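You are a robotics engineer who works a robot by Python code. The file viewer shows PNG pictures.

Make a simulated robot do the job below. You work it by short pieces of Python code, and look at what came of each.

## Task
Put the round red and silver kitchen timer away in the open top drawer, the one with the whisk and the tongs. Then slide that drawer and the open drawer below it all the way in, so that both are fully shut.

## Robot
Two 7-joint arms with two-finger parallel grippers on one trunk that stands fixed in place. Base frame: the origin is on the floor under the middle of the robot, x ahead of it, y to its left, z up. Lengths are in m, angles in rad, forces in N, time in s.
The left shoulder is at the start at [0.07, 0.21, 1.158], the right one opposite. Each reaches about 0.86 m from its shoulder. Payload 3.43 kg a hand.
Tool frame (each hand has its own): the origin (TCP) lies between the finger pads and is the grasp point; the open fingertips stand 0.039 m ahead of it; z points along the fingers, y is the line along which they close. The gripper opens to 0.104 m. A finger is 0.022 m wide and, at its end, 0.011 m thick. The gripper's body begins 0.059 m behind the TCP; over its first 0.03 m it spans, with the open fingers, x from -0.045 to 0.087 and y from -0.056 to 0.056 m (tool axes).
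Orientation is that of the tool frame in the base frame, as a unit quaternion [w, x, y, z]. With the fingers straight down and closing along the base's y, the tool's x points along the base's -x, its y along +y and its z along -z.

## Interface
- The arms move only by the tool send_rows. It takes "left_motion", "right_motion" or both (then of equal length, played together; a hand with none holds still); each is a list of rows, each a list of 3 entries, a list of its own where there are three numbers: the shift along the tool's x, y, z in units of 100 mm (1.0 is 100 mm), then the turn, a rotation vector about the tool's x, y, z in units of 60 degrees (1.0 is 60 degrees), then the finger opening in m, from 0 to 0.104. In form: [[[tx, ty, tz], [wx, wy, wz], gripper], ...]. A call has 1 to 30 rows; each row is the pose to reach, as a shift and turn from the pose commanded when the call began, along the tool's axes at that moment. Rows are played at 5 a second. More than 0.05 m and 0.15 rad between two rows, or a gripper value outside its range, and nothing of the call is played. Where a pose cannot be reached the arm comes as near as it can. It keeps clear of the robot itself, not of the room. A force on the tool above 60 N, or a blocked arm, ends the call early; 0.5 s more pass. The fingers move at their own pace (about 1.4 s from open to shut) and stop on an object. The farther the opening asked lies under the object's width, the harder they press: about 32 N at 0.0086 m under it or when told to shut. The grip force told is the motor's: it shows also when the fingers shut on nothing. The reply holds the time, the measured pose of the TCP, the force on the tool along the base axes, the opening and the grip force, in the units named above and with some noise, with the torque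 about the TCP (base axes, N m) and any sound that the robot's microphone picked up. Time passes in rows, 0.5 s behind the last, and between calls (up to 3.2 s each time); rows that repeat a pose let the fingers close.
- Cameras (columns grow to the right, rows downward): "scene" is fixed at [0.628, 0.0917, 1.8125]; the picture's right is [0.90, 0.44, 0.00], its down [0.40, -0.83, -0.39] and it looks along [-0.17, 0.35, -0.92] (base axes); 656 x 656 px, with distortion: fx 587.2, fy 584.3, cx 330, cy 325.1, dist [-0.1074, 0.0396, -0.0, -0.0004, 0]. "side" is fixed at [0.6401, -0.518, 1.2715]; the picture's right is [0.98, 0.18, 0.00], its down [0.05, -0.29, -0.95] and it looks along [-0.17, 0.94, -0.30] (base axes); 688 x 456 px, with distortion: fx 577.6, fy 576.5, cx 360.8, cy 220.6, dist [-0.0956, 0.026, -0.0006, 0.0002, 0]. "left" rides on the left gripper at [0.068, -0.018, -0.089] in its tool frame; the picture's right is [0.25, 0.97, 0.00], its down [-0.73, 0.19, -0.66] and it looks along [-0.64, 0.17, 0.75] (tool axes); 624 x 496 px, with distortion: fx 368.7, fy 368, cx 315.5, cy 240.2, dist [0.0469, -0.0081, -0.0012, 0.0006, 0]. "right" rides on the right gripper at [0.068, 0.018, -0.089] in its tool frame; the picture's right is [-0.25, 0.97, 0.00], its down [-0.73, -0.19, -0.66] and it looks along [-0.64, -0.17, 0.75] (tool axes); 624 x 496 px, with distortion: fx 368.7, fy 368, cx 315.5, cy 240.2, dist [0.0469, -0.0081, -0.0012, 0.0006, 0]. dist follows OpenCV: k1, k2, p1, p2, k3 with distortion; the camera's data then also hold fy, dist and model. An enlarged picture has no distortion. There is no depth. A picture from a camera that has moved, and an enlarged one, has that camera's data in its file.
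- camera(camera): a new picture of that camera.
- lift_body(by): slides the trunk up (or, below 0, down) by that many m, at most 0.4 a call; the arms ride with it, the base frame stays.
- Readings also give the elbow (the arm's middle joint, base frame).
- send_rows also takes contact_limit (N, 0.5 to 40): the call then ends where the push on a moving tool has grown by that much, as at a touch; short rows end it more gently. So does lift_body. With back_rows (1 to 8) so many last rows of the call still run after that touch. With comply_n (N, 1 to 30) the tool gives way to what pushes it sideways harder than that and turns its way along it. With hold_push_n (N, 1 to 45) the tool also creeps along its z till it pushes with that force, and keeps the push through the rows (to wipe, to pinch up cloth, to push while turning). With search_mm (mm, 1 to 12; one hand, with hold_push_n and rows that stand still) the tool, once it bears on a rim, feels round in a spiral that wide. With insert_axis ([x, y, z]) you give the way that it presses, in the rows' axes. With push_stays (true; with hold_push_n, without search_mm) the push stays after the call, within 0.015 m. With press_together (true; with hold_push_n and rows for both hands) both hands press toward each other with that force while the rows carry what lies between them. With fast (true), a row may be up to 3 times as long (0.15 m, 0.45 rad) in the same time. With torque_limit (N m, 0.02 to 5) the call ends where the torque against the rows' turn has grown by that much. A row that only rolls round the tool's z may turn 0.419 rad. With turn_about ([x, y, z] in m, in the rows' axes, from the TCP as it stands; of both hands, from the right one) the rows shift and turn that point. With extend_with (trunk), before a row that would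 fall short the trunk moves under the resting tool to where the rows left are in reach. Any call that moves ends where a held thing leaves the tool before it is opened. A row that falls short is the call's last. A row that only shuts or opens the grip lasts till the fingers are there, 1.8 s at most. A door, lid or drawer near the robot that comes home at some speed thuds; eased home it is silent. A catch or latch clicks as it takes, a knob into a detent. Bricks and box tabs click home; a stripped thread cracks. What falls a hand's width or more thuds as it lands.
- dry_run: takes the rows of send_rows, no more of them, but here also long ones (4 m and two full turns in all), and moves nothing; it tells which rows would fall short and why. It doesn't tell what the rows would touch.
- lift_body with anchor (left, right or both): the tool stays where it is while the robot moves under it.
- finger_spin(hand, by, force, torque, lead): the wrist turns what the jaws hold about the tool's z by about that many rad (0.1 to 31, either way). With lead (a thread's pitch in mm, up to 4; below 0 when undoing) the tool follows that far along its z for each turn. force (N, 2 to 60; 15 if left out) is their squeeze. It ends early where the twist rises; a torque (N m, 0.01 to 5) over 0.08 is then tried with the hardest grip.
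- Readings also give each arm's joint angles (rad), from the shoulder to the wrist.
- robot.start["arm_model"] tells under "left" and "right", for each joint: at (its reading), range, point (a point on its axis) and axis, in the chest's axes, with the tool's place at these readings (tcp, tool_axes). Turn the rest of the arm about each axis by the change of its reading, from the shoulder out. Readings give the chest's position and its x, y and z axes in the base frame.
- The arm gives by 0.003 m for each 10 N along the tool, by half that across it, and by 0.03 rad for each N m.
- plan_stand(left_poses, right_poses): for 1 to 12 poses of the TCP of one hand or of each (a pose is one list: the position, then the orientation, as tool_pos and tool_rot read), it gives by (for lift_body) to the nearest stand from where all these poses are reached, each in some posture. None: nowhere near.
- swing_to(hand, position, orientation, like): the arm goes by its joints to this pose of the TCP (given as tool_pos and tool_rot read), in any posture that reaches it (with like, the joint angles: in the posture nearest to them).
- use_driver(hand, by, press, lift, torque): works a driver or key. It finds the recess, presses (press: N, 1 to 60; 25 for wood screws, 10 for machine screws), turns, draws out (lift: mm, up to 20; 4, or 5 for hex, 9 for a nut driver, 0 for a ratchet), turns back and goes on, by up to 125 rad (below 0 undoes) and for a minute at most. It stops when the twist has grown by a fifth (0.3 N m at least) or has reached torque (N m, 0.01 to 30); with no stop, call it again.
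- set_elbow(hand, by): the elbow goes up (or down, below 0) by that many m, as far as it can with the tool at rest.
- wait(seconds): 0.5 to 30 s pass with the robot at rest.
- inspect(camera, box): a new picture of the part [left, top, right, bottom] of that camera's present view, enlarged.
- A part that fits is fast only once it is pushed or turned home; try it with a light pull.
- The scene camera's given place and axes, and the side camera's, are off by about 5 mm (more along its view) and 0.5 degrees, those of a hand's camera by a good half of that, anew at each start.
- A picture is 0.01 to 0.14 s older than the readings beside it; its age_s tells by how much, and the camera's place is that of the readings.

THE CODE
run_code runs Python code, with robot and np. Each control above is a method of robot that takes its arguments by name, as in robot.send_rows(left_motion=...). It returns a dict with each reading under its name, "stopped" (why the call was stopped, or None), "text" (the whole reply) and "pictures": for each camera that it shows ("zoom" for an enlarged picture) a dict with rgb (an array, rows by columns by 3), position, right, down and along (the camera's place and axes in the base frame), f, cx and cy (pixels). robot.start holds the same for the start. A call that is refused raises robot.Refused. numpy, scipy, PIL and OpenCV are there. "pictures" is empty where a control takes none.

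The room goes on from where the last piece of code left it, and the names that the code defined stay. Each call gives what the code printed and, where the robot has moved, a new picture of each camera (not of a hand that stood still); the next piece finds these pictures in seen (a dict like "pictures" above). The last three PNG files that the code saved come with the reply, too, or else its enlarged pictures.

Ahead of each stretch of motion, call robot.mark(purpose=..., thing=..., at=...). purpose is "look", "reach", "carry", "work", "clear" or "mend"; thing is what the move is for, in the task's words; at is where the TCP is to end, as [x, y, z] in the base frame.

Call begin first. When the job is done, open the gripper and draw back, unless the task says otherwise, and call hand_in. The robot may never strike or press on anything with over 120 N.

Request:
begin()

```text
The code runs in /workdir/runs/start0.
clock: 0.0
left_tool_pos: [0.3024, 0.4507, 1.1837]
left_tool_rot: [-0.001, 0.001, 1.0, -0.001]
left_contact_force: [-0.5, 0.4, 0.1]
left_torque: [0.01, 0.03, 0.02]
left_grip_width: 0.1041
left_grip_force: 0.1
left_joint angles: [0.176, 2.543, -0.082, 1.976, -1.227, 0.923, 2.012]
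left_elbow: [0.0502, 0.4131, 1.4513]
right_tool_pos: [0.5128, 0.0316, 1.229]
right_tool_rot: [0.0, 0.001, 1.0, 0.001]
right_contact_force: [0.5, -0.2, 0.1]
right_torque: [-0.02, -0.02, 0.03]
right_grip_width: 0.1042
right_grip_force: 0.0
right_joint angles: [2.658, -0.23, -2.555, 1.204, -0.496, 1.386, -3.009]
right_elbow: [0.2544, -0.1123, 1.4515]
trunk travel left (down, up): [-0.653, 0.287]
chest position: [0.0029, 0.0032, 1.1584]
chest axes: [[1.0, -0.0004, -0.0027], [0.0004, 1.0, -0.002], [0.0027, 0.002, 1.0]]
at 0 s; pictures: scene, right, left, side
```

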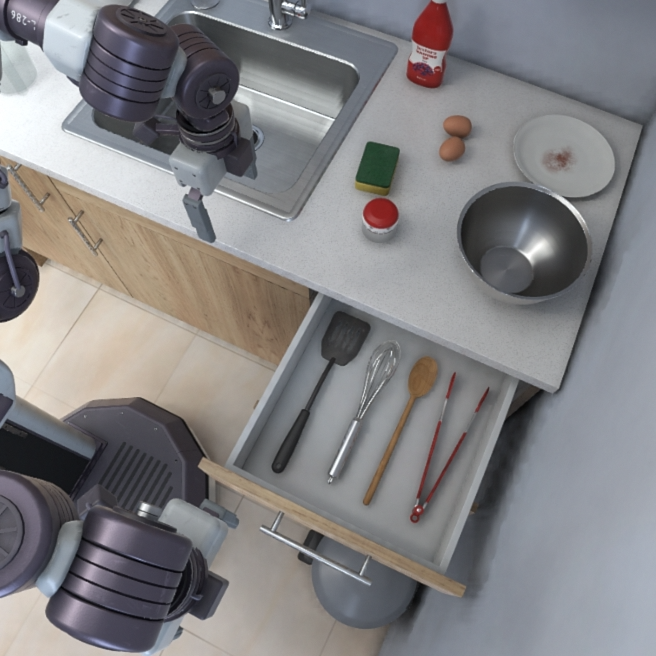

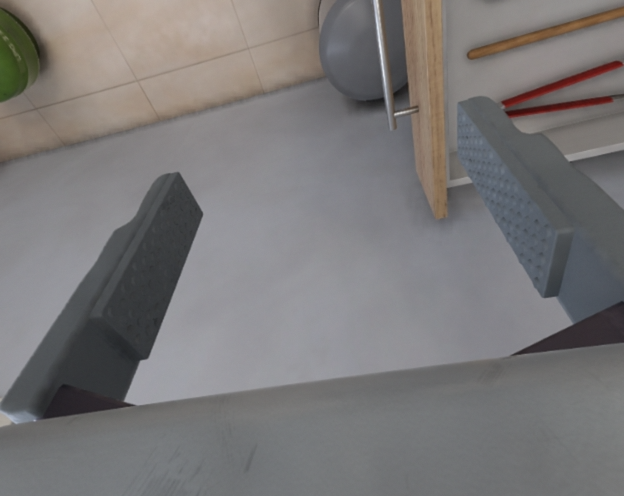

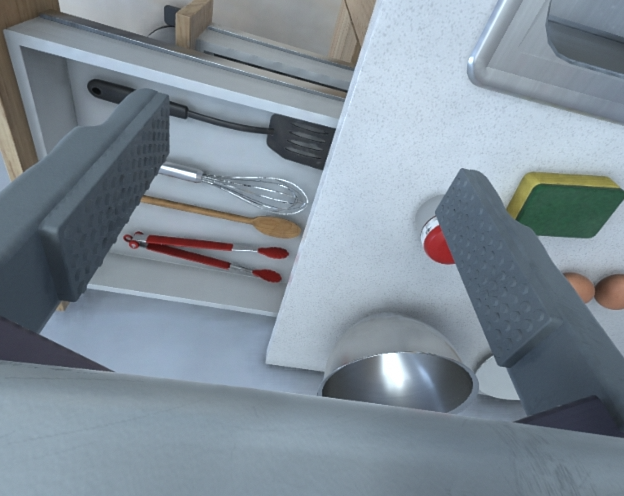

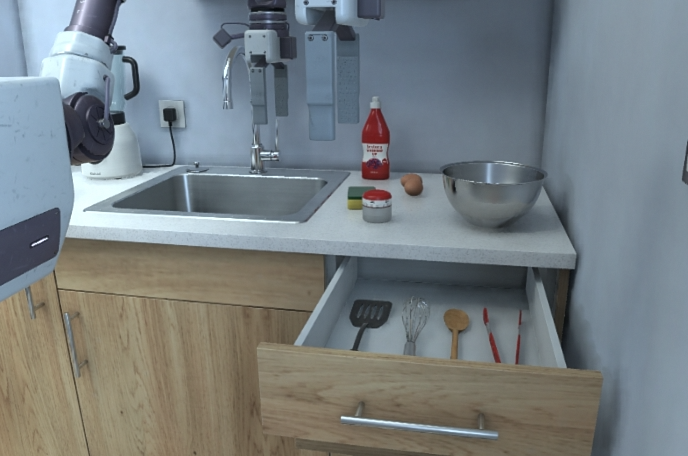

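```python
import numpy as np, cv2, json
from PIL import Image
S=robot.start
print(S.keys())
for k,v in S['pictures'].items():
    print(k,{a:(b if a!='rgb' else b.shape) for a,b in v.items()})
print(S['arm_model'])
for k,v in S['pictures'].items():
    im=Image.fromarray(v['rgb']); im.resize((im.width*2,im.height*2),Image.LANCZOS).save(f's_{k}.png')
print([m for m in dir(robot) if not m.startswith('_')])
```

```text
dict_keys(['stopped', 'text', 'clock', 'left_tool_pos', 'left_tool_rot', 'left_contact_force', 'left_torque', 'left_grip_width', 'left_grip_force', 'left_joint angles', 'left_elbow', 'right_tool_pos', 'right_tool_rot', 'right_contact_force', 'right_torque', 'right_grip_width', 'right_grip_force', 'right_joint angles', 'right_elbow', 'trunk travel left (down, up)', 'chest position', 'chest axes', 'pictures', 'arm_model'])
scene {'position': array([0.628 , 0.0917, 1.8125]), 'right': array([0.8989, 0.4382, 0.    ]), 'down': array([ 0.4028, -0.8263, -0.3936]), 'along': array([-0.1725,  0.3538, -0.9193]), 'f': 587.2, 'cx': 330.0, 'cy': 325.1, 'fy': 584.3, 'dist': array([-0.1074,  0.0396, -0.    , -0.0004,  0.    ]), 'model': 'radial', 'age_s': 0.091, 'rgb': (656, 656, 3)}
right {'position': array([0.4435, 0.0505, 1.3179]), 'right': array([2.525e-01, 9.676e-01, 8.000e-04]), 'down': array([ 0.7294, -0.1909,  0.6569]), 'along': array([ 0.6358, -0.1653, -0.754 ]), 'f': 368.7, 'cx': 315.5, 'cy': 240.2, 'fy': 368.0, 'dist': array([ 0.0469, -0.0081, -0.0012,  0.0006,  0.    ]), 'model': 'radial', 'age_s': 0.048, 'rgb': (496, 624, 3)}
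left {'position': array([0.2337, 0.4337, 1.2714]), 'right': array([-2.528e-01,  9.675e-01, -5.000e-04]), 'down': array([0.73  , 0.1911, 0.6561]), 'along': array([ 0.635 ,  0.1655, -0.7546]), 'f': 368.7, 'cx': 315.5, 'cy': 240.2, 'fy': 368.0, 'dist': array([ 0.0469, -0.0081, -0.0012,  0.0006,  0.    ]), 'model': 'radial', 'age_s': 0.029, 'rgb': (496, 624, 3)}
side {'position': array([ 0.6401, -0.518 ,  1.2715]), 'right': array([0.9837, 0.1798, 0.    ]), 'down': array([ 0.0534, -0.2921, -0.9549]), 'along': array([-0.1717,  0.9393, -0.2969]), 'f': 577.6, 'cx': 360.8, 'cy': 220.6, 'fy': 576.5, 'dist': array([-0.0956,  0.026 , -0.0006,  0.0002,  0.    ]), 'model': 'radial', 'age_s': 0.102, 'rgb': (456, 688, 3)}
{'left': {'at': [0.17593, 2.54329, -0.08273, 1.97536, -1.22697, 0.9231, 2.01202], 'range': [[-1.15192, 2.96706], [-0.40143, 2.56563], [-2.56563, 2.56563], [0.03491, 2.51327], [-1.46608, 1.46608], [-2.00713, 2.00713], [-3.00197, 3.00197]], 'point': [[0.0669, 0.1365, 0.0007], [0.0669, 0.2072, 0.0008], [0.0513, 0.267, 0.0876], [0.0448, 0.4087, 0.294], [0.2682, 0.3897, 0.2737], [0.2942, 0.4445, 0.2283], [0.2945, 0.4447, 0.1733]], 'axis': [[0.0, -1.0, -0.002], [0.9841, -0.0004, 0.1777], [0.1468, -0.5616, -0.8143], [0.0184, 0.8246, -0.5654], [-0.2544, -0.543, -0.8003], [-0.9041, 0.4273, -0.0026], [-0.0043, -0.0031, 1.0]], 'slides': [False, False, False, False, False, False, False], 'tcp': [0.2951, 0.4451, 0.0288], 'tool_axes': [[-1.0, 0.0003, -0.0043], [0.0003, 1.0, 0.0031], [0.0043, 0.0031, -1.0]]}, 'right': {'at': [2.65814, -0.23038, -2.55534, 1.20428, -0.49532, 1.38562, -3.00947], 'range': [[-1.15192, 2.96706], [-0.40143, 2.56563], [-2.56563, 2.56563], [0.03491, 2.51327], [-1.46608, 1.46608], [-2.00713, 2.00713], [-3.00197, 3.00197]], 'point': [[0.0669, -0.1412, 0.0001],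 [0.0669, -0.2119, 0.0], [0.1149, -0.1877, 0.092], [0.2474, -0.115, 0.2917], [0.4305, 0.0161, 0.2872], [0.5043, 0.0259, 0.2737], [0.5047, 0.0262, 0.2187]], 'axis': [[0.0, -1.0, -0.002], [0.8866, 0.0009, -0.4624], [0.4502, 0.2267, 0.8637], [-0.5786, 0.8108, 0.0888], [0.1766, 0.0182, 0.9841], [-0.1306, 0.9914, 0.0051], [0.006, 0.0059, -1.0]], 'slides': [False, False, False, False, False, False, False], 'tcp': [0.5055, 0.027, 0.0743], 'tool_axes': [[-1.0, 0.0011, -0.006], [0.0011, 1.0, 0.0059], [0.006, 0.0059, -1.0]]}}
['Refused', 'start']
at 0 s; pictures: s_right.png, s_left.png, s_side.png
```

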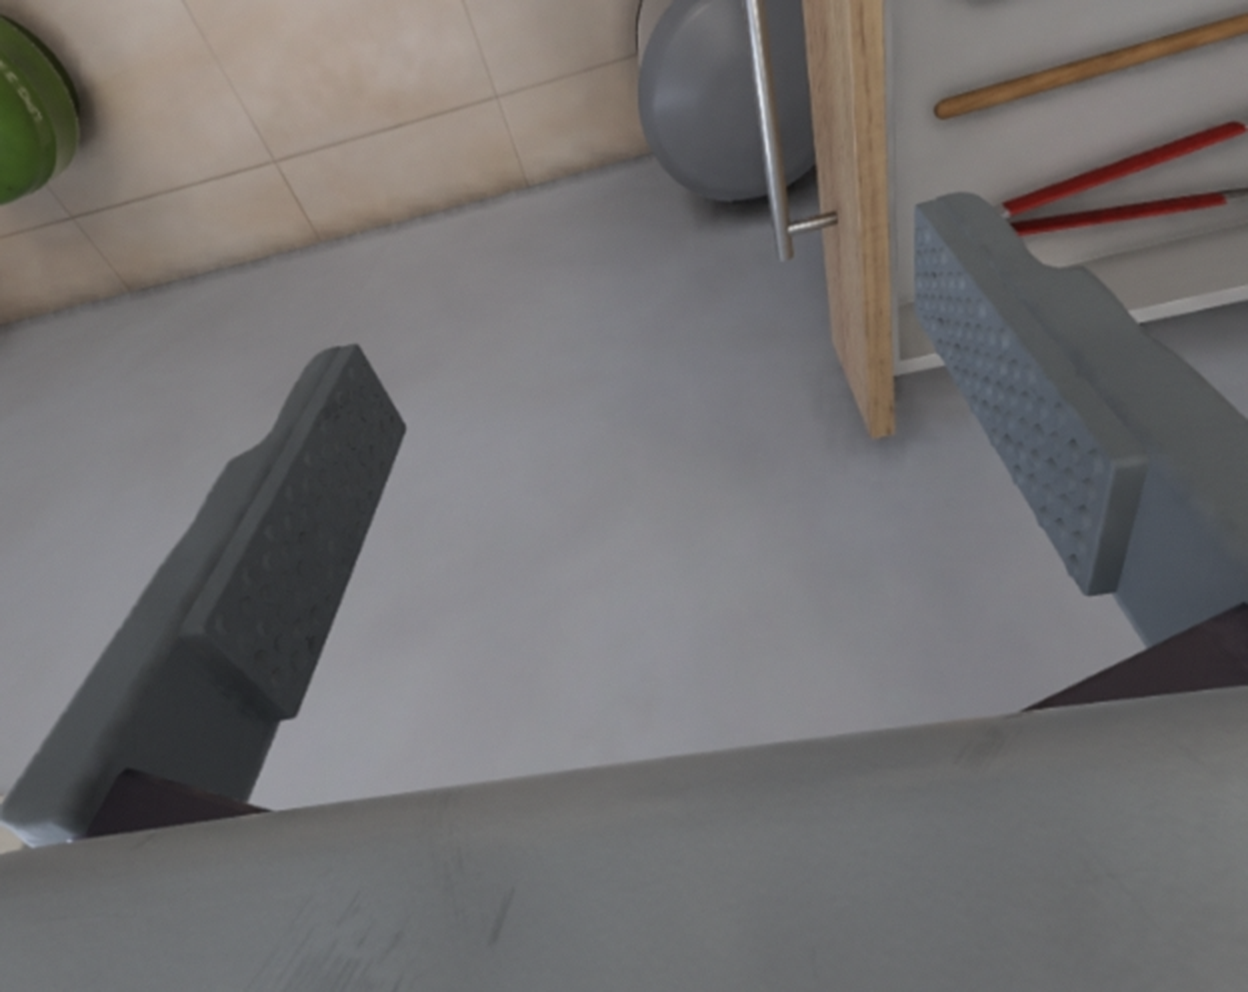

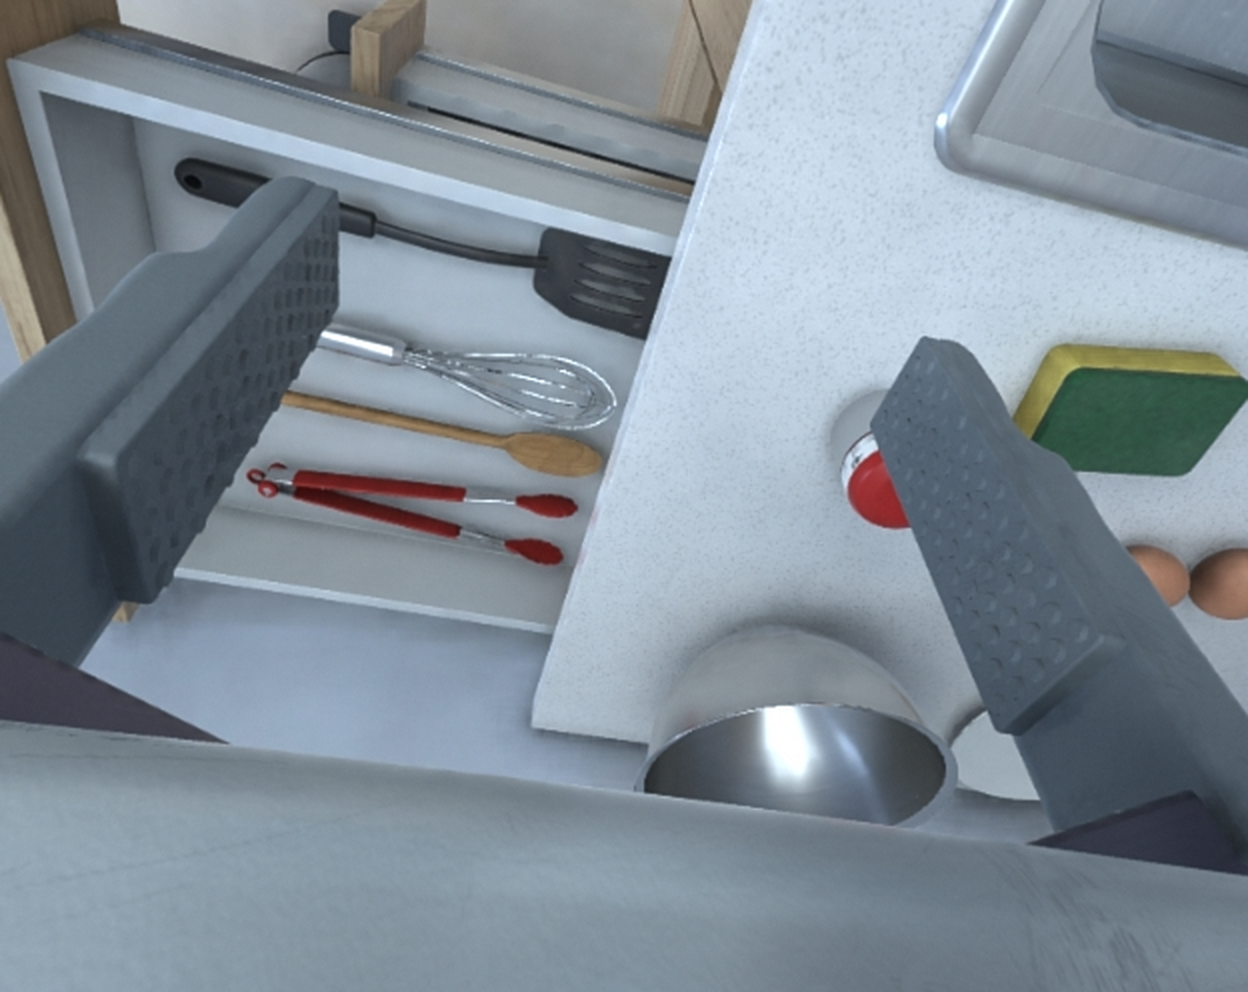

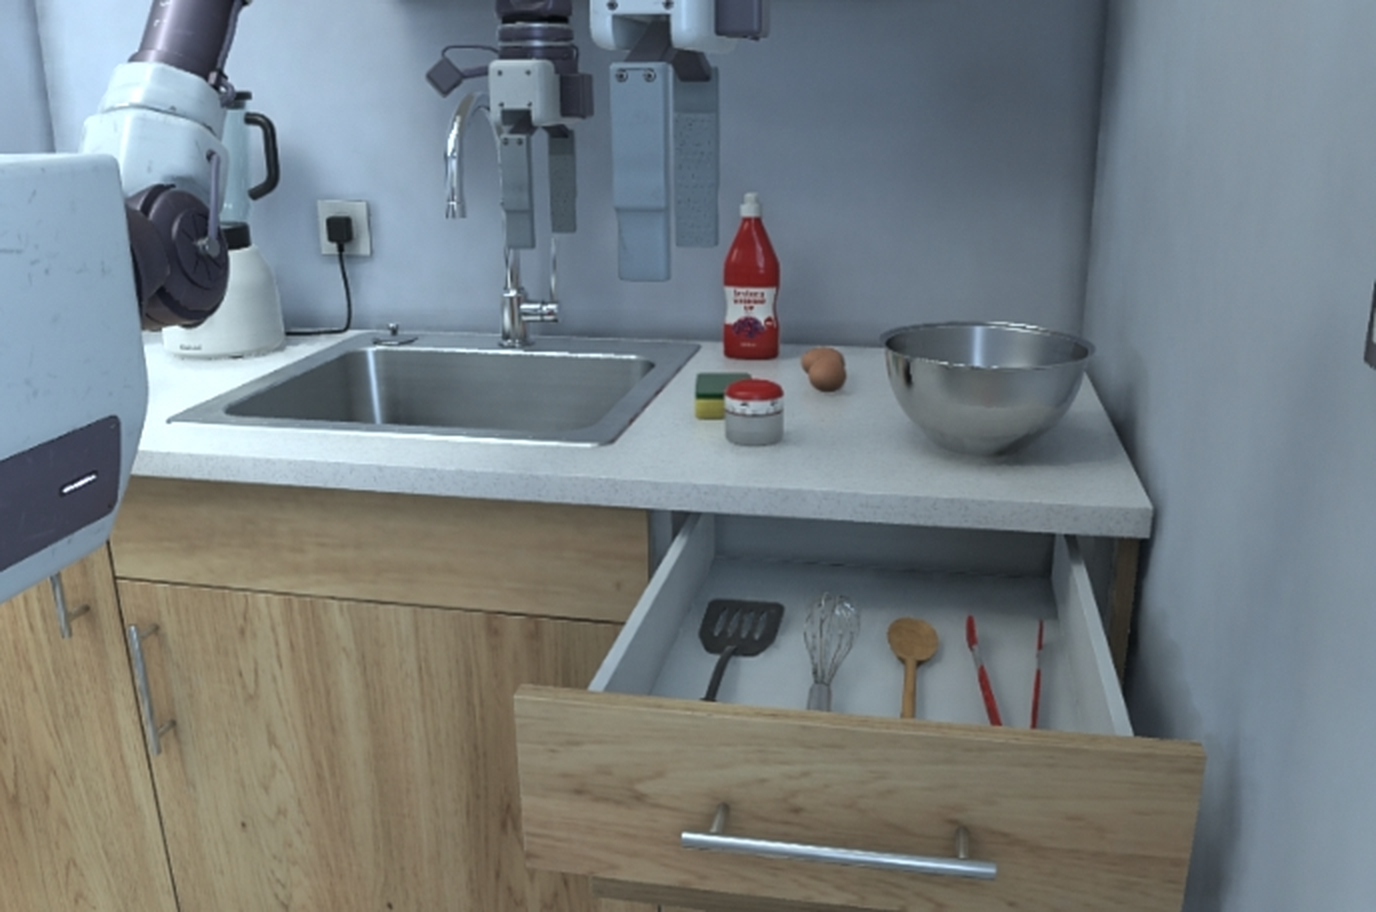

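```python
Z={}
def zoom(name,cam,box):
    r=robot.inspect(camera=cam,box=box)
    p=r['pictures']['zoom']; Z[name]=p
    Image.fromarray(p['rgb']).save(name+'.png')
    print(name,{a:(b if a!='rgb' else b.shape) for a,b in p.items()})
    return p
zoom('z1','scene',[330,170,440,280])
zoom('z2','side',[330,165,420,240])
zoom('z3','scene',[180,270,570,656])
```

```text
z1 {'position': array([0.628 , 0.0917, 1.8125]), 'right': array([0.8989, 0.4382, 0.    ]), 'down': array([ 0.4028, -0.8263, -0.3936]), 'along': array([-0.1725,  0.3538, -0.9193]), 'f': 3430.3, 'cx': 3.0, 'cy': 920.7, 'age_s': 0.091, 'rgb': (656, 656, 3)}
z2 {'position': array([ 0.6401, -0.518 ,  1.2715]), 'right': array([0.9837, 0.1798, 0.    ]), 'down': array([ 0.0534, -0.2921, -0.9549]), 'along': array([-0.1717,  0.9393, -0.2969]), 'f': 3472.7, 'cx': 258.4, 'cy': 335.1, 'age_s': 0.102, 'rgb': (452, 688, 3)}
z3 {'position': array([0.628 , 0.0917, 1.8125]), 'right': array([0.8989, 0.4382, 0.    ]), 'down': array([ 0.4028, -0.8263, -0.3936]), 'along': array([-0.1725,  0.3538, -0.9193]), 'f': 944.8, 'cx': 250.6, 'cy': 92.6, 'age_s': 0.091, 'rgb': (656, 656, 3)}
at 0 s; pictures: z1.png, z2.png, z3.png
```

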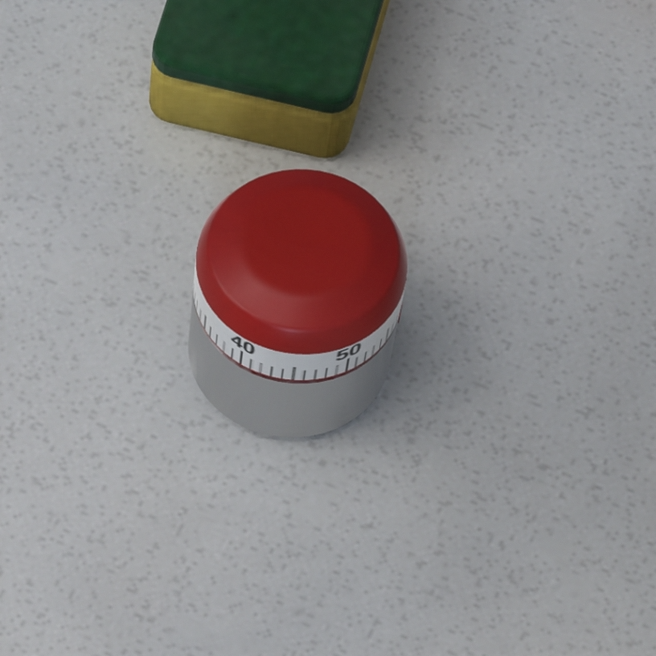

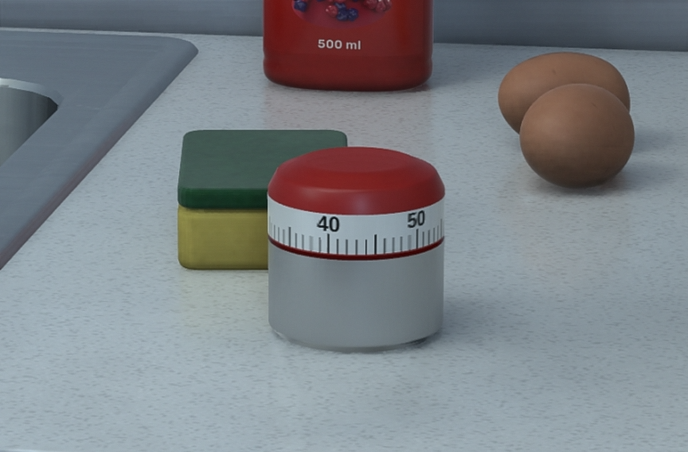

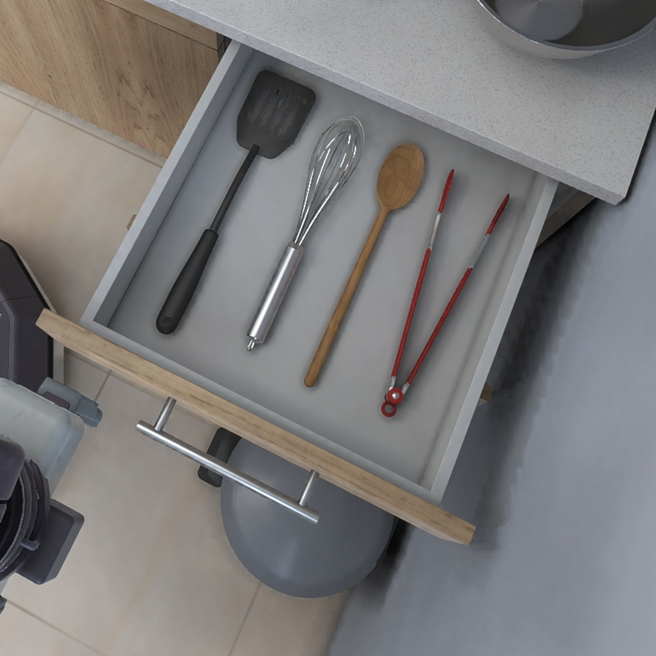

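```python
from scipy.spatial.transform import Rotation as Rot
def ray(p,u,v):
    fy=p.get('fy',p['f'])
    if 'dist' in p and p['dist'] is not None:
        K=np.array([[p['f'],0,p['cx']],[0,fy,p['cy']],[0,0,1]])
        x,y=cv2.undistortPoints(np.array([[[u,v]]],float),K,np.array(p['dist']))[0,0]
    else:
        x=(u-p['cx'])/p['f']; y=(v-p['cy'])/fy
    d=x*np.array(p['right'])+y*np.array(p['down'])+np.array(p['along'])
    return np.array(p['position']),d/np.linalg.norm(d)
def tri(*obs):
    A=np.zeros((3,3));b=np.zeros(3);rs=[ray(*o) for o in obs]
    for o,d in rs:
        M=np.eye(3)-np.outer(d,d);A+=M;b+=M@o
    X=np.linalg.solve(A,b)
    return X.round(4),[round(float(np.linalg.norm(np.cross(X-o,d))),4) for o,d in rs]
def onp(p,u,v,val,ax=2):
    o,d=ray(p,u,v);return (o+d*(val-o[ax])/d[ax]).round(4)
def proj(p,X):
    X=np.atleast_2d(X)-np.array(p['position'])
    c=np.stack([X@p['right'],X@p['down'],X@p['along']],1)
    K=np.array([[p['f'],0,p['cx']],[0,p.get('fy',p['f']),p['cy']],[0,0,1]])
    return cv2.projectPoints(c,np.zeros(3),np.zeros(3),K,np.array(p.get('dist',np.zeros(5))))[0][:,0]
P0=S['pictures'];sc,sd,lf,rt=P0['scene'],P0['side'],P0['left'],P0['right']
print('timer top',tri((Z['z1'],303,237),(Z['z2'],356,163)))
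print('front top-left outer',tri((Z['z3'],37,323),(sd,257,347)))
print('front top-right outer',tri((Z['z3'],469,544),(sd,602.5,378),(rt,436,218)))
print('front top-right inner',tri((Z['z3'],476,526),(sd,600,371),(rt,447,217)))
print('handle L',tri((Z['z3'],138,425),(sd,341,419.5)))
print('handle R',tri((Z['z3'],318,519),(sd,498,435.5),(rt,393,129)))
print('counter corner',tri((Z['z3'],622,199),(sd,576.5,254.5),(lf,267,363)))
print('spoon head',tri((Z['z3'],400,176),(sd,456,319),(lf,277,227)))
print('spoon end',tri((Z['z3'],309,385),(rt,468,55)))
print('tongs tip',tri((Z['z3'],452,170),(sd,485,308),(lf,289,253)))
print('spat handle end',tri((Z['z3'],167,323),(lf,96,90)))
zoom('z4','side',[240,230,640,456])
zoom('z5','left',[130,0,390,130])
zoom('z6','right',[300,0,500,230])
```

```text
timer top (array([0.4571, 0.6514, 0.9675]), [0.0041, 0.0041])
front top-left outer (array([0.3734, 0.1413, 0.874 ]), [0.0019, 0.0019])
front top-right outer (array([0.8238, 0.1419, 0.8721]), [0.0026, 0.0033, 0.0014])
front top-right inner (array([0.8243, 0.1579, 0.873 ]), [0.003, 0.0027, 0.0013])
handle L (array([0.4982, 0.1024, 0.801 ]), [0.0021, 0.0021])
handle R (array([0.6986, 0.1021, 0.8019]), [0.0031, 0.0031, 0.0007])
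counter corner (array([0.8456, 0.5002, 0.9082]), [0.0054, 0.004, 0.0033])
spoon head (array([0.6373, 0.471 , 0.7763]), [0.0038, 0.0034, 0.0008])
spoon end (array([0.6364, 0.2161, 0.7668]), [0.0015, 0.0015])
tongs tip (array([0.6882, 0.5023, 0.7851]), [0.004, 0.0063, 0.0026])
spat handle end (array([0.4711, 0.206 , 0.7821]), [0.0012, 0.0012])
z4 {'position': array([ 0.6401, -0.518 ,  1.2715]), 'right': array([0.9837, 0.1798, 0.    ]), 'down': array([ 0.0534, -0.2921, -0.9549]), 'along': array([-0.1717,  0.9393, -0.2969]), 'f': 961.8, 'cx': 205.3, 'cy': 35.6, 'age_s': 0.102, 'rgb': (452, 688, 3)}
z5 {'position': array([0.2337, 0.4337, 1.2714]), 'right': array([-2.528e-01,  9.675e-01, -5.000e-04]), 'down': array([0.73  , 0.1911, 0.6561]), 'along': array([ 0.635 ,  0.1655, -0.7546]), 'f': 895.6, 'cx': 444.2, 'cy': 616.2, 'age_s': 0.029, 'rgb': (497, 624, 3)}
z6 {'position': array([0.4435, 0.0505, 1.3179]), 'right': array([2.525e-01, 9.676e-01, 8.000e-04]), 'down': array([ 0.7294, -0.1909,  0.6569]), 'along': array([ 0.6358, -0.1653, -0.754 ]), 'f': 810.6, 'cx': 128.6, 'cy': 518.5, 'age_s': 0.048, 'rgb': (497, 624, 3)}
at 0 s; pictures: z4.png, z5.png, z6.png
```

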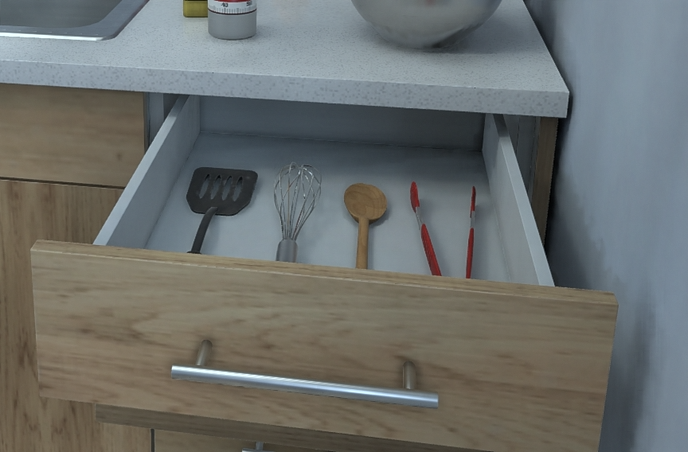

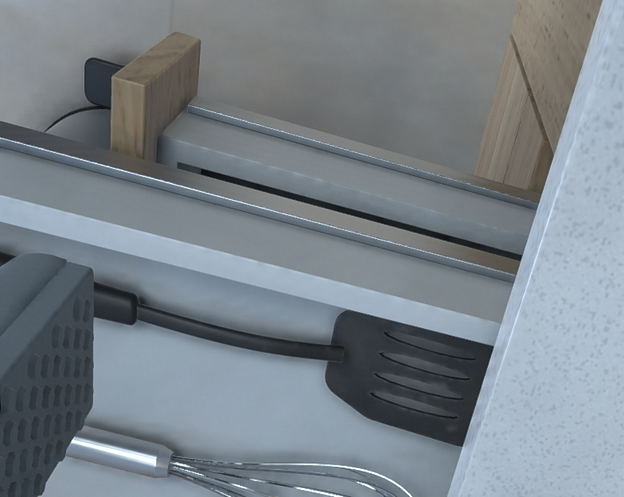

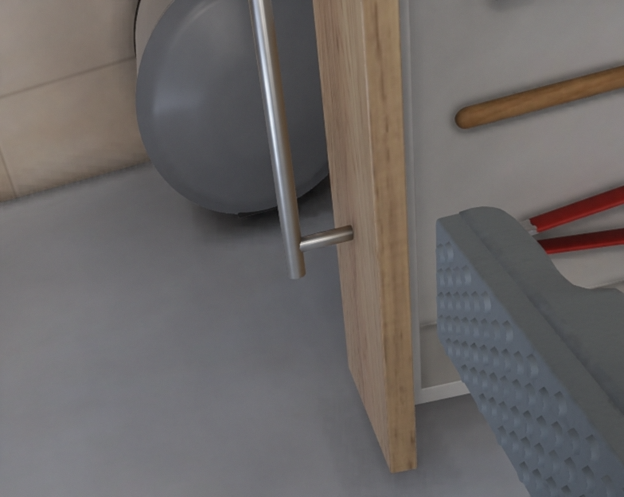

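```python
zoom('z7','scene',[250,300,510,560])
zoom('z8','left',[0,0,360,330])
zoom('z9','left',[390,150,624,330])
```

```text
z7 {'position': array([0.628 , 0.0917, 1.8125]), 'right': array([0.8989, 0.4382, 0.    ]), 'down': array([ 0.4028, -0.8263, -0.3936]), 'along': array([-0.1725,  0.3538, -0.9193]), 'f': 1437.7, 'cx': 201.2, 'cy': 62.2, 'age_s': 0.091, 'rgb': (656, 656, 3)}
z8 {'position': array([0.2337, 0.4337, 1.2714]), 'right': array([-2.528e-01,  9.675e-01, -5.000e-04]), 'down': array([0.73  , 0.1911, 0.6561]), 'along': array([ 0.635 ,  0.1655, -0.7546]), 'f': 562.5, 'cx': 486.3, 'cy': 359.6, 'age_s': 0.029, 'rgb': (497, 624, 3)}
z9 {'position': array([0.2337, 0.4337, 1.2714]), 'right': array([-2.528e-01,  9.675e-01, -5.000e-04]), 'down': array([0.73  , 0.1911, 0.6561]), 'along': array([ 0.635 ,  0.1655, -0.7546]), 'f': 1019.1, 'cx': -204.9, 'cy': 248.5, 'age_s': 0.029, 'rgb': (497, 624, 3)}
at 0 s; pictures: z7.png, z8.png, z9.png
```

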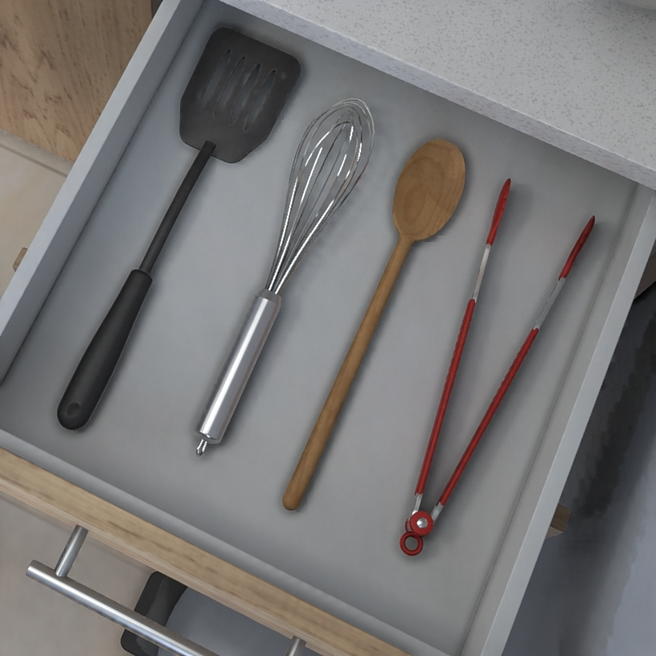

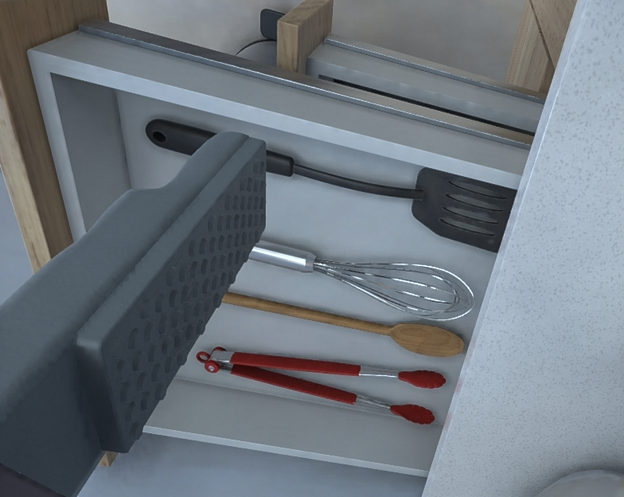

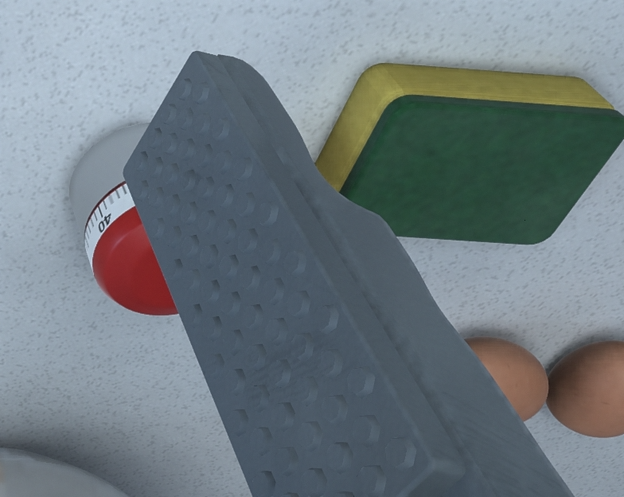

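```python
from scipy.optimize import least_squares
camof={'z1':'scene','z2':'side','z3':'scene','z4':'side','z5':'left','z6':'right','z7':'scene','z8':'left','z9':'left'}
PP=dict(Z);PP.update(P0);camof.update({k:k for k in P0})
pts={
'timer_top':[('z1',303,237),('z2',356,163)],
't40':[('z1',243,345),('z2',328,224),('z9',105,224)],
't50':[('z1',348.5,352),('z2',416,218.5)],
'FLo':[('z3',37,323),('z4',31,248)],
'FLi':[('z3',45,309),('z4',37,239.5)],
'FRo':[('z3',469,544),('z4',618,304),('z6',393,472)],
'FRi':[('z3',476,526),('z4',615,294),('z6',417,468)],
'hL':[('z3',138,425),('z4',171,372)],
'hR':[('z3',318,519),('z4',438,401),('z6',298,276)],
'cc':[('z3',622,199),('z4',569,92),('left',267,363)],
'spoon_tip':[('z7',446,140),('z4',365,183),('z8',465,346)],
'spoon_end':[('z7',289,507),('z6',457,120)],
'tong1':[('z7',509,179),('z4',413,181),('z8',445,381)],
'tong2':[('z7',593,216),('z4',474,186),('z8',434,418)],
'tong1s':[('z7',472,300),('z8',360,371),('z4',423,225)],
'rivet':[('z7',422,523),('z8',211,368)],
'hole':[('z7',74,410),('z8',159,137)],
'whisk_neck':[('z7',270,294),('z8',312,262),('z4',288,241)],
'spat_neck':[('z7',210,144),('z8',421,194),('z4',213,208)],
'box_FL_in':[('z3',92,320),('z8',50,72)],
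'box_FL_out':[('z3',78,323),('z8',27,50)],
'low_FLi':[('z7',23,248),('z5',144,85)],
}
cams=['scene','side','left','right']
def corr(p,c):
    q=dict(p);R=Rot.from_rotvec(c[3:6]).as_matrix()
    q['position']=np.array(p['position'])+c[:3]
    for k in('right','down','along'):q[k]=R@np.array(p[k])
    return q
names=list(pts)
X0=np.array([tri(*[(PP[a],u,v) for a,u,v in pts[n]])[0] for n in names])
def res(x):
    C={c:x[6*i:6*i+6] for i,c in enumerate(cams)};X=x[24:].reshape(-1,3);r=[]
    for c in cams:
        s=1 if c in('scene','side') else .55
        r+=list(C[c][:3]/(.004*s))+list(C[c][3:]/(.006*s))
    for n,Xi in zip(names,X):
        for a,u,v in pts[n]:
            q=corr(PP[a],C[camof[a]]);r+=list((proj(q,Xi)[0]-[u,v])/PP[a]['f']/.0012)
    D=dict(zip(names,X))
    r+=[(D['FLo'][2]-D['FRo'][2])/.0007,(D['FLi'][2]-D['FRi'][2])/.0007,(D['hL'][2]-D['hR'][2])/.0007]
    return np.array(r)
o=least_squares(res,np.r_[np.zeros(24),X0.ravel()],loss='soft_l1')
C={c:o.x[6*i:6*i+6] for i,c in enumerate(cams)}
for c in cams:print(c,C[c].round(4))
for n,X,x0 in zip(names,o.x[24:].reshape(-1,3),X0):print(n,X.round(4),x0)
print(np.abs(o.fun).max(),o.fun.std())
Q={k:corr(PP[k],C[camof[k]]) for k in PP}
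def ortho(p,z,x0,x1,y0,y1,s=2000,name='o.png'):
    xs=np.arange(x0,x1,1/s);ys=np.arange(y1,y0,-1/s);G=np.stack(np.meshgrid(xs,ys),-1)
    X=np.c_[G.reshape(-1,2),np.full(G.shape[0]*G.shape[1],z)]
    uv=proj(p,X).reshape(G.shape).astype(np.float32)
    im=cv2.remap(p['rgb'],uv[...,0],uv[...,1],cv2.INTER_CUBIC).copy()
    for x in np.arange(np.ceil(x0*20)/20,x1,.05):
        u=int((x-x0)*s);cv2.line(im,(u,0),(u,im.shape[0]),(0,255,255),1);cv2.putText(im,f'{x:.2f}',(u+2,12),0,.45,(255,255,0))
    for y in np.arange(np.ceil(y0*20)/20,y1,.05):
        v=int((y1-y)*s);cv2.line(im,(0,v),(im.shape[1],v),(0,255,255),1);cv2.putText(im,f'{y:.2f}',(2,v-2),0,.45,(255,255,0))
    Image.fromarray(im).save(name);return im
ortho(Q['z3'],.775,.36,.84,.12,.56)
```

```text
scene [-0.0004  0.0002  0.0046 -0.0018 -0.0012 -0.0023]
side [-0.0003  0.001  -0.0017  0.0029  0.003   0.0044]
left [ 0.0011 -0.0004 -0.0022 -0.0003 -0.003   0.0006]
right [-0.0008  0.      0.0013  0.0008  0.0002 -0.0004]
timer_top [0.4548 0.6512 0.9697] [0.4571 0.6514 0.9675]
t40 [0.4524 0.6159 0.9603] [0.4538 0.6186 0.955 ]
t50 [0.4799 0.629  0.9566] [0.4821 0.6293 0.9544]
FLo [0.3717 0.1403 0.8759] [0.3734 0.1413 0.8742]
FLi [0.3713 0.1557 0.8748] [0.3732 0.1564 0.8736]
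FRo [0.8219 0.1411 0.8757] [0.8241 0.1419 0.8732]
FRi [0.8233 0.1575 0.8745] [0.8254 0.1584 0.8717]
hL [0.4964 0.1004 0.8042] [0.4978 0.1023 0.8005]
hR [0.6971 0.1016 0.8044] [0.6987 0.1021 0.8021]
cc [0.8429 0.5006 0.9111] [0.8452 0.5001 0.9089]
spoon_tip [0.6335 0.5121 0.7813] [0.6354 0.5136 0.7773]
spoon_end [0.6366 0.215  0.7687] [0.6358 0.2152 0.7702]
tong1 [0.6862 0.5007 0.7897] [0.6883 0.5018 0.7877]
tong2 [0.753  0.5009 0.7892] [0.7552 0.5019 0.7871]
tong1s [0.6954 0.4025 0.7893] [0.6974 0.4032 0.7865]
rivet [0.7209 0.2414 0.8019] [0.7191 0.242  0.8023]
hole [0.4719 0.2074 0.7857] [0.4708 0.2076 0.7852]
whisk_neck [0.561  0.3412 0.7907] [0.5629 0.3422 0.7879]
spat_neck [0.4707 0.4317 0.7749] [0.4716 0.4331 0.7707]
box_FL_in [0.4134 0.169  0.8479] [0.4121 0.1687 0.8477]
box_FL_out [0.4015 0.1591 0.8506] [0.4008 0.1592 0.8502]
low_FLi [0.3708 0.3057 0.7339] [0.3694 0.3058 0.7321]
2.716776752595941 0.6467183932112969
at 0 s; pictures: o.png
```

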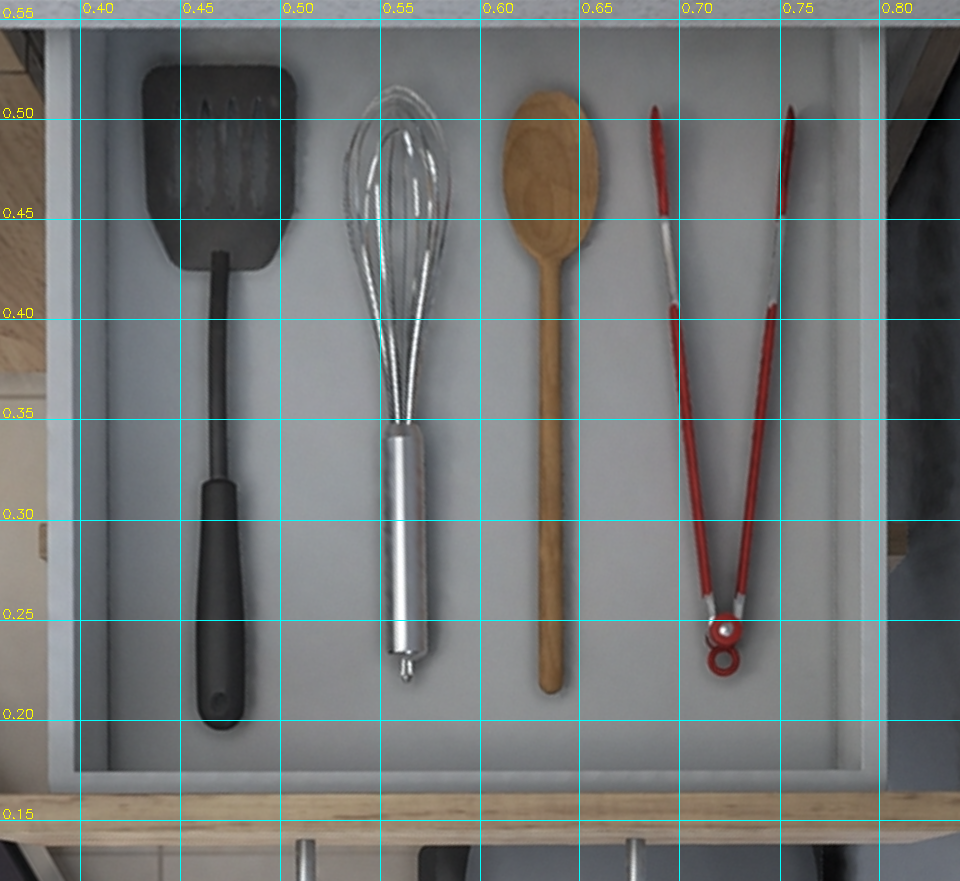

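```python
zc=.911
for uv in[(155,117),(335,156),(346,148)]:print('sponge base',onp(Q['z1'],*uv,zc))
print('sponge top FR',tri((Q['z1'],157,72),(Q['z2'],181,205),(Q['z9'],395,96)))
# timer silhouette edges -> axis, radius
sil=[('z1',196,270),('z1',407,275),('z1',189,340),('z2',267.5,205),('z2',445,205),('z2',269,320),('z2',443,320)]
def rs(x):
    r=[]
    for a,u,v in sil:
        o,d=ray(Q[a],u,v);n=np.array([-d[1],d[0]]);n/=np.linalg.norm(n);r.append(abs((x[:2]-o[:2])@n)-x[2])
    o,d=ray(Q['z9'],70,195);n=np.array([-d[1],d[0]]);n/=np.linalg.norm(n);r.append(abs((x[:2]-o[:2])@n)-x[2])
    return r
t=least_squares(rs,[.455,.651,.031]);print(t.x,np.round(t.fun,4))
print('base front',onp(Q['z2'],356,349,t.x[1]-.031,1),onp(Q['z1'],290,437,t.x[1]-.0295,1),'ring',onp(Q['z2'],356,256,t.x[1]-.031,1))
print('floor', onp(Q['z8'],117,90,.4134,0),onp(Q['z8'],117,90,.170,1),onp(Q['z8'],131,187,.170,1),onp(Q['z7'],0,385,.4134,0),onp(Q['z4'],146,247,.4134,0),onp(Q['z4'],200,135,.4134,0))
print('closed front plane', onp(Q['z4'],143,130,.370,0), onp(Q['z3'],218,45,.370,0),onp(Q['z5'],512,36,.370,0))
print('low front',onp(Q['z5'],112,78,.3715,0),onp(Q['z5'],144,85,.3715,0),onp(Q['z5'],175,32,.3715,0),onp(Q['z5'],200,38,.3715,0),onp(Q['z4'],96,420,.3715,0))
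print('top front bottom',onp(Q['z4'],40,396,.1405,1))
def q2R(q):return Rot.from_quat([q[1],q[2],q[3],q[0]])
def R2q(R):x,y,z,w=R.as_quat();return [w,x,y,z]
last=S
def pose(h='left'):return np.array(last[h+'_tool_pos']),q2R(last[h+'_tool_rot'])
def rows_of(path,p0=None,R0=None):
    if p0 is None:p0,R0=pose()
    return [[(R0.inv().apply(np.array(p)-p0)*10).tolist(),((R0.inv()*R).as_rotvec()/(np.pi/3)).tolist(),float(g)] for p,R,g in path]
RD=q2R([0,0,1,0])
def RT(th,yaw=0):return Rot.from_euler('x',th,degrees=True)*Rot.from_euler('z',yaw,degrees=True)*RD
for yaw in(0,90):
    Rp=RT(28,yaw)
    path=[([.455,.65,1.05],RD,.085),([.455,.65,.96],RD,.085),([.455,.64,1.02],RD,.085),([.5145,.34,.98],RD,.085),([.5145,.34,.81],RD,.085),([.5145,.34,.95],RD,.085),([.58,.06,.95],Rp,0),([.58,.05,.825],Rp,0),([.58,.455,.825],Rp,0),([.58,.2,.8],Rp,0),([.58,.2,.68],Rp,0),([.58,.455,.68],Rp,0)]
    print(yaw,robot.dry_run(left_motion=rows_of(path))['text'])
```

```text
sponge base [0.3817 0.7109 0.911 ]
sponge base [0.4394 0.7222 0.911 ]
sponge base [0.4413 0.7266 0.911 ]
sponge top FR (array([0.3816, 0.7085, 0.9366]), [0.0007, 0.0017, 0.0011])
[0.4563133  0.6467713  0.03092387] [-0.0005  0.0004 -0.0003  0.0006 -0.0002  0.0001 -0.0004  0.0002]
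base front [0.461  0.6158 0.9125] [0.4698 0.6173 0.9188] ring [0.4608 0.6158 0.9459]
floor [0.4134 0.2128 0.85  ] [0.4481 0.17   0.7686] [0.5345 0.17   0.7711] [0.4134 0.2015 0.7711] [0.4134 0.3493 0.7652] [0.4134 0.6465 0.7672]
closed front plane [0.37   0.5139 0.8257] [0.37   0.5322 0.7717] [0.37   0.5392 0.1805]
low front [0.3715 0.2898 0.7351] [0.3715 0.3051 0.7313] [0.3715 0.29   0.5921] [0.3715 0.305  0.5883] [0.3715 0.2877 0.5929]
top front bottom [0.3715 0.1405 0.734 ]
0 left hand would fall short: row 7, 8, 9, 10, 11, 12 (row 7: joint 1, 2 at its end (1 is at the shoulder); short by 0.214 m and 0.367 rad; another posture of the arm reaches the last pose; with extend_with the robot looks for a place from which the rows are in reach)
90 left hand would fall short: row 7, 8, 9, 10, 11, 12 (row 7: joint 1, 7 at its end (1 is at the shoulder); short by 0.215 m and 1.222 rad; another posture of the arm reaches the last pose; with extend_with the robot looks for a place from which the rows are in reach)
at 0 s; pictures: scene, side
```

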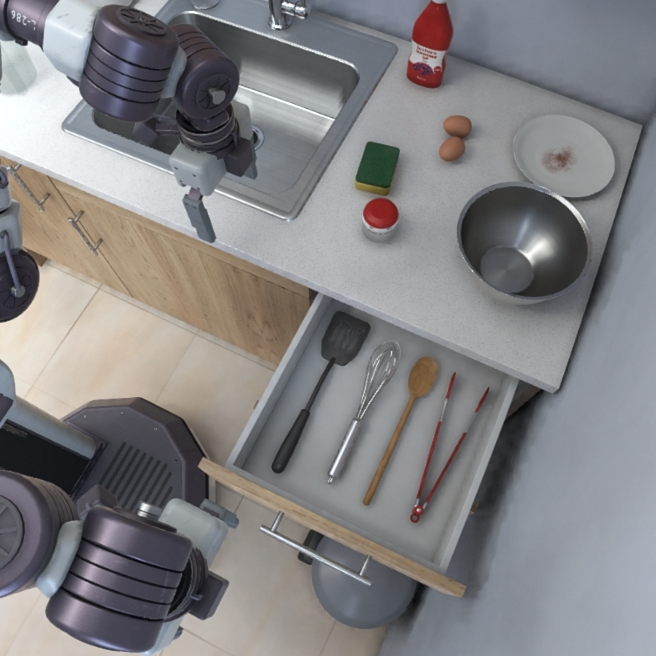

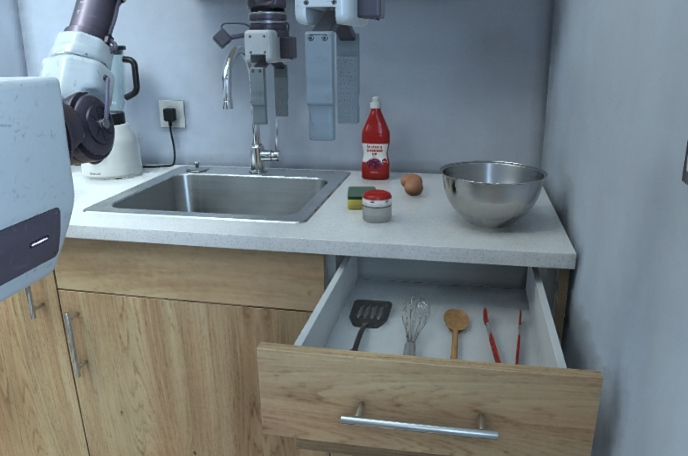

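```python
pr,Rr=pose('right')
def RA(tilt,az,roll):
    # tool z tilted from straight down by tilt toward azimuth az (deg from +x); roll = yaw applied before
    ax=np.array([np.sin(np.radians(az)),-np.cos(np.radians(az)),0])
    return Rot.from_rotvec(ax*np.radians(tilt))*Rot.from_euler('z',roll,degrees=True)*RD
print(RA(45,90,90).as_matrix().round(2))
for tilt,az,roll in[(45,90,90),(60,70,70),(60,60,60),(45,90,0),(60,70,0),(30,90,90)]:
    Rp=RA(tilt,az,roll)
    path=[([.55,.03,.95],Rp,0),([.55,.04,.82],Rp,0),([.55,.2,.82],Rp,0),([.55,.3,.82],Rp,0),([.55,.4,.82],Rp,0),([.55,.45,.82],Rp,0)]
    print(tilt,az,roll,robot.dry_run(right_motion=rows_of(path,pr,Rr))['text'])
    ps=[list(p)+R2q(Rp) for p in[[.55,.04,.82],[.55,.45,.82],[.55,.19,.68],[.55,.45,.68]]]
    print('   ',robot.plan_stand(right_poses=ps)['text'])
    print('   L',robot.plan_stand(left_poses=ps)['text'])
```

```text
[[-0.   -1.    0.  ]
 [-0.71  0.    0.71]
 [-0.71  0.   -0.71]]
45 90 90 right hand would fall short: row 1, 2, 3, 4, 5, 6 (row 1: joint 3, 7 at its end (1 is at the shoulder); short by 0.235 m and 1.431 rad; no clear posture reaches the last pose from here; with extend_with the robot looks for a place from which the rows are in reach)
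    by: None
   L by: None
60 70 70 right hand would fall short: row 1, 2, 3, 4, 5, 6 (row 1: joint 3, 7 at its end (1 is at the shoulder); short by 0.211 m and 1.169 rad; no clear posture reaches the last pose from here; with extend_with the robot looks for a place from which the rows are in reach)
    by: None
   L by: None
60 60 60 right hand would fall short: row 1, 2, 3, 4, 5, 6 (row 1: joint 3, 7 at its end (1 is at the shoulder); short by 0.197 m and 1.03 rad; no clear posture reaches the last pose from here; with extend_with the robot looks for a place from which the rows are in reach)
    by: None
   L by: None
45 90 0 right hand would fall short: row 2, 3, 5, 6 (row 2: joint 3, 7 at its end (1 is at the shoulder); short by 0.12 m and 0.017 rad; no clear posture reaches the last pose from here; with extend_with the robot looks for a place from which the rows are in reach)
    by: None
   L by: None
60 70 0 right hand would fall short: row 1, 2, 3, 4, 5, 6 (row 1: joint 3, 7 at its end (1 is at the shoulder); short by 0.067 m and 0.262 rad; no clear posture reaches the last pose from here; with extend_with the robot looks for a place from which the rows are in reach)
    by: None
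   L by: None
30 90 90 right hand would fall short: row 1, 2, 3, 4, 5, 6 (row 1: joint 3, 7 at its end (1 is at the shoulder); short by 0.247 m and 1.449 rad; no clear posture reaches the last pose from here; with extend_with the robot looks for a place from which the rows are in reach)
    by: None
   L by: None
at 0 s; pictures: scene, side
```

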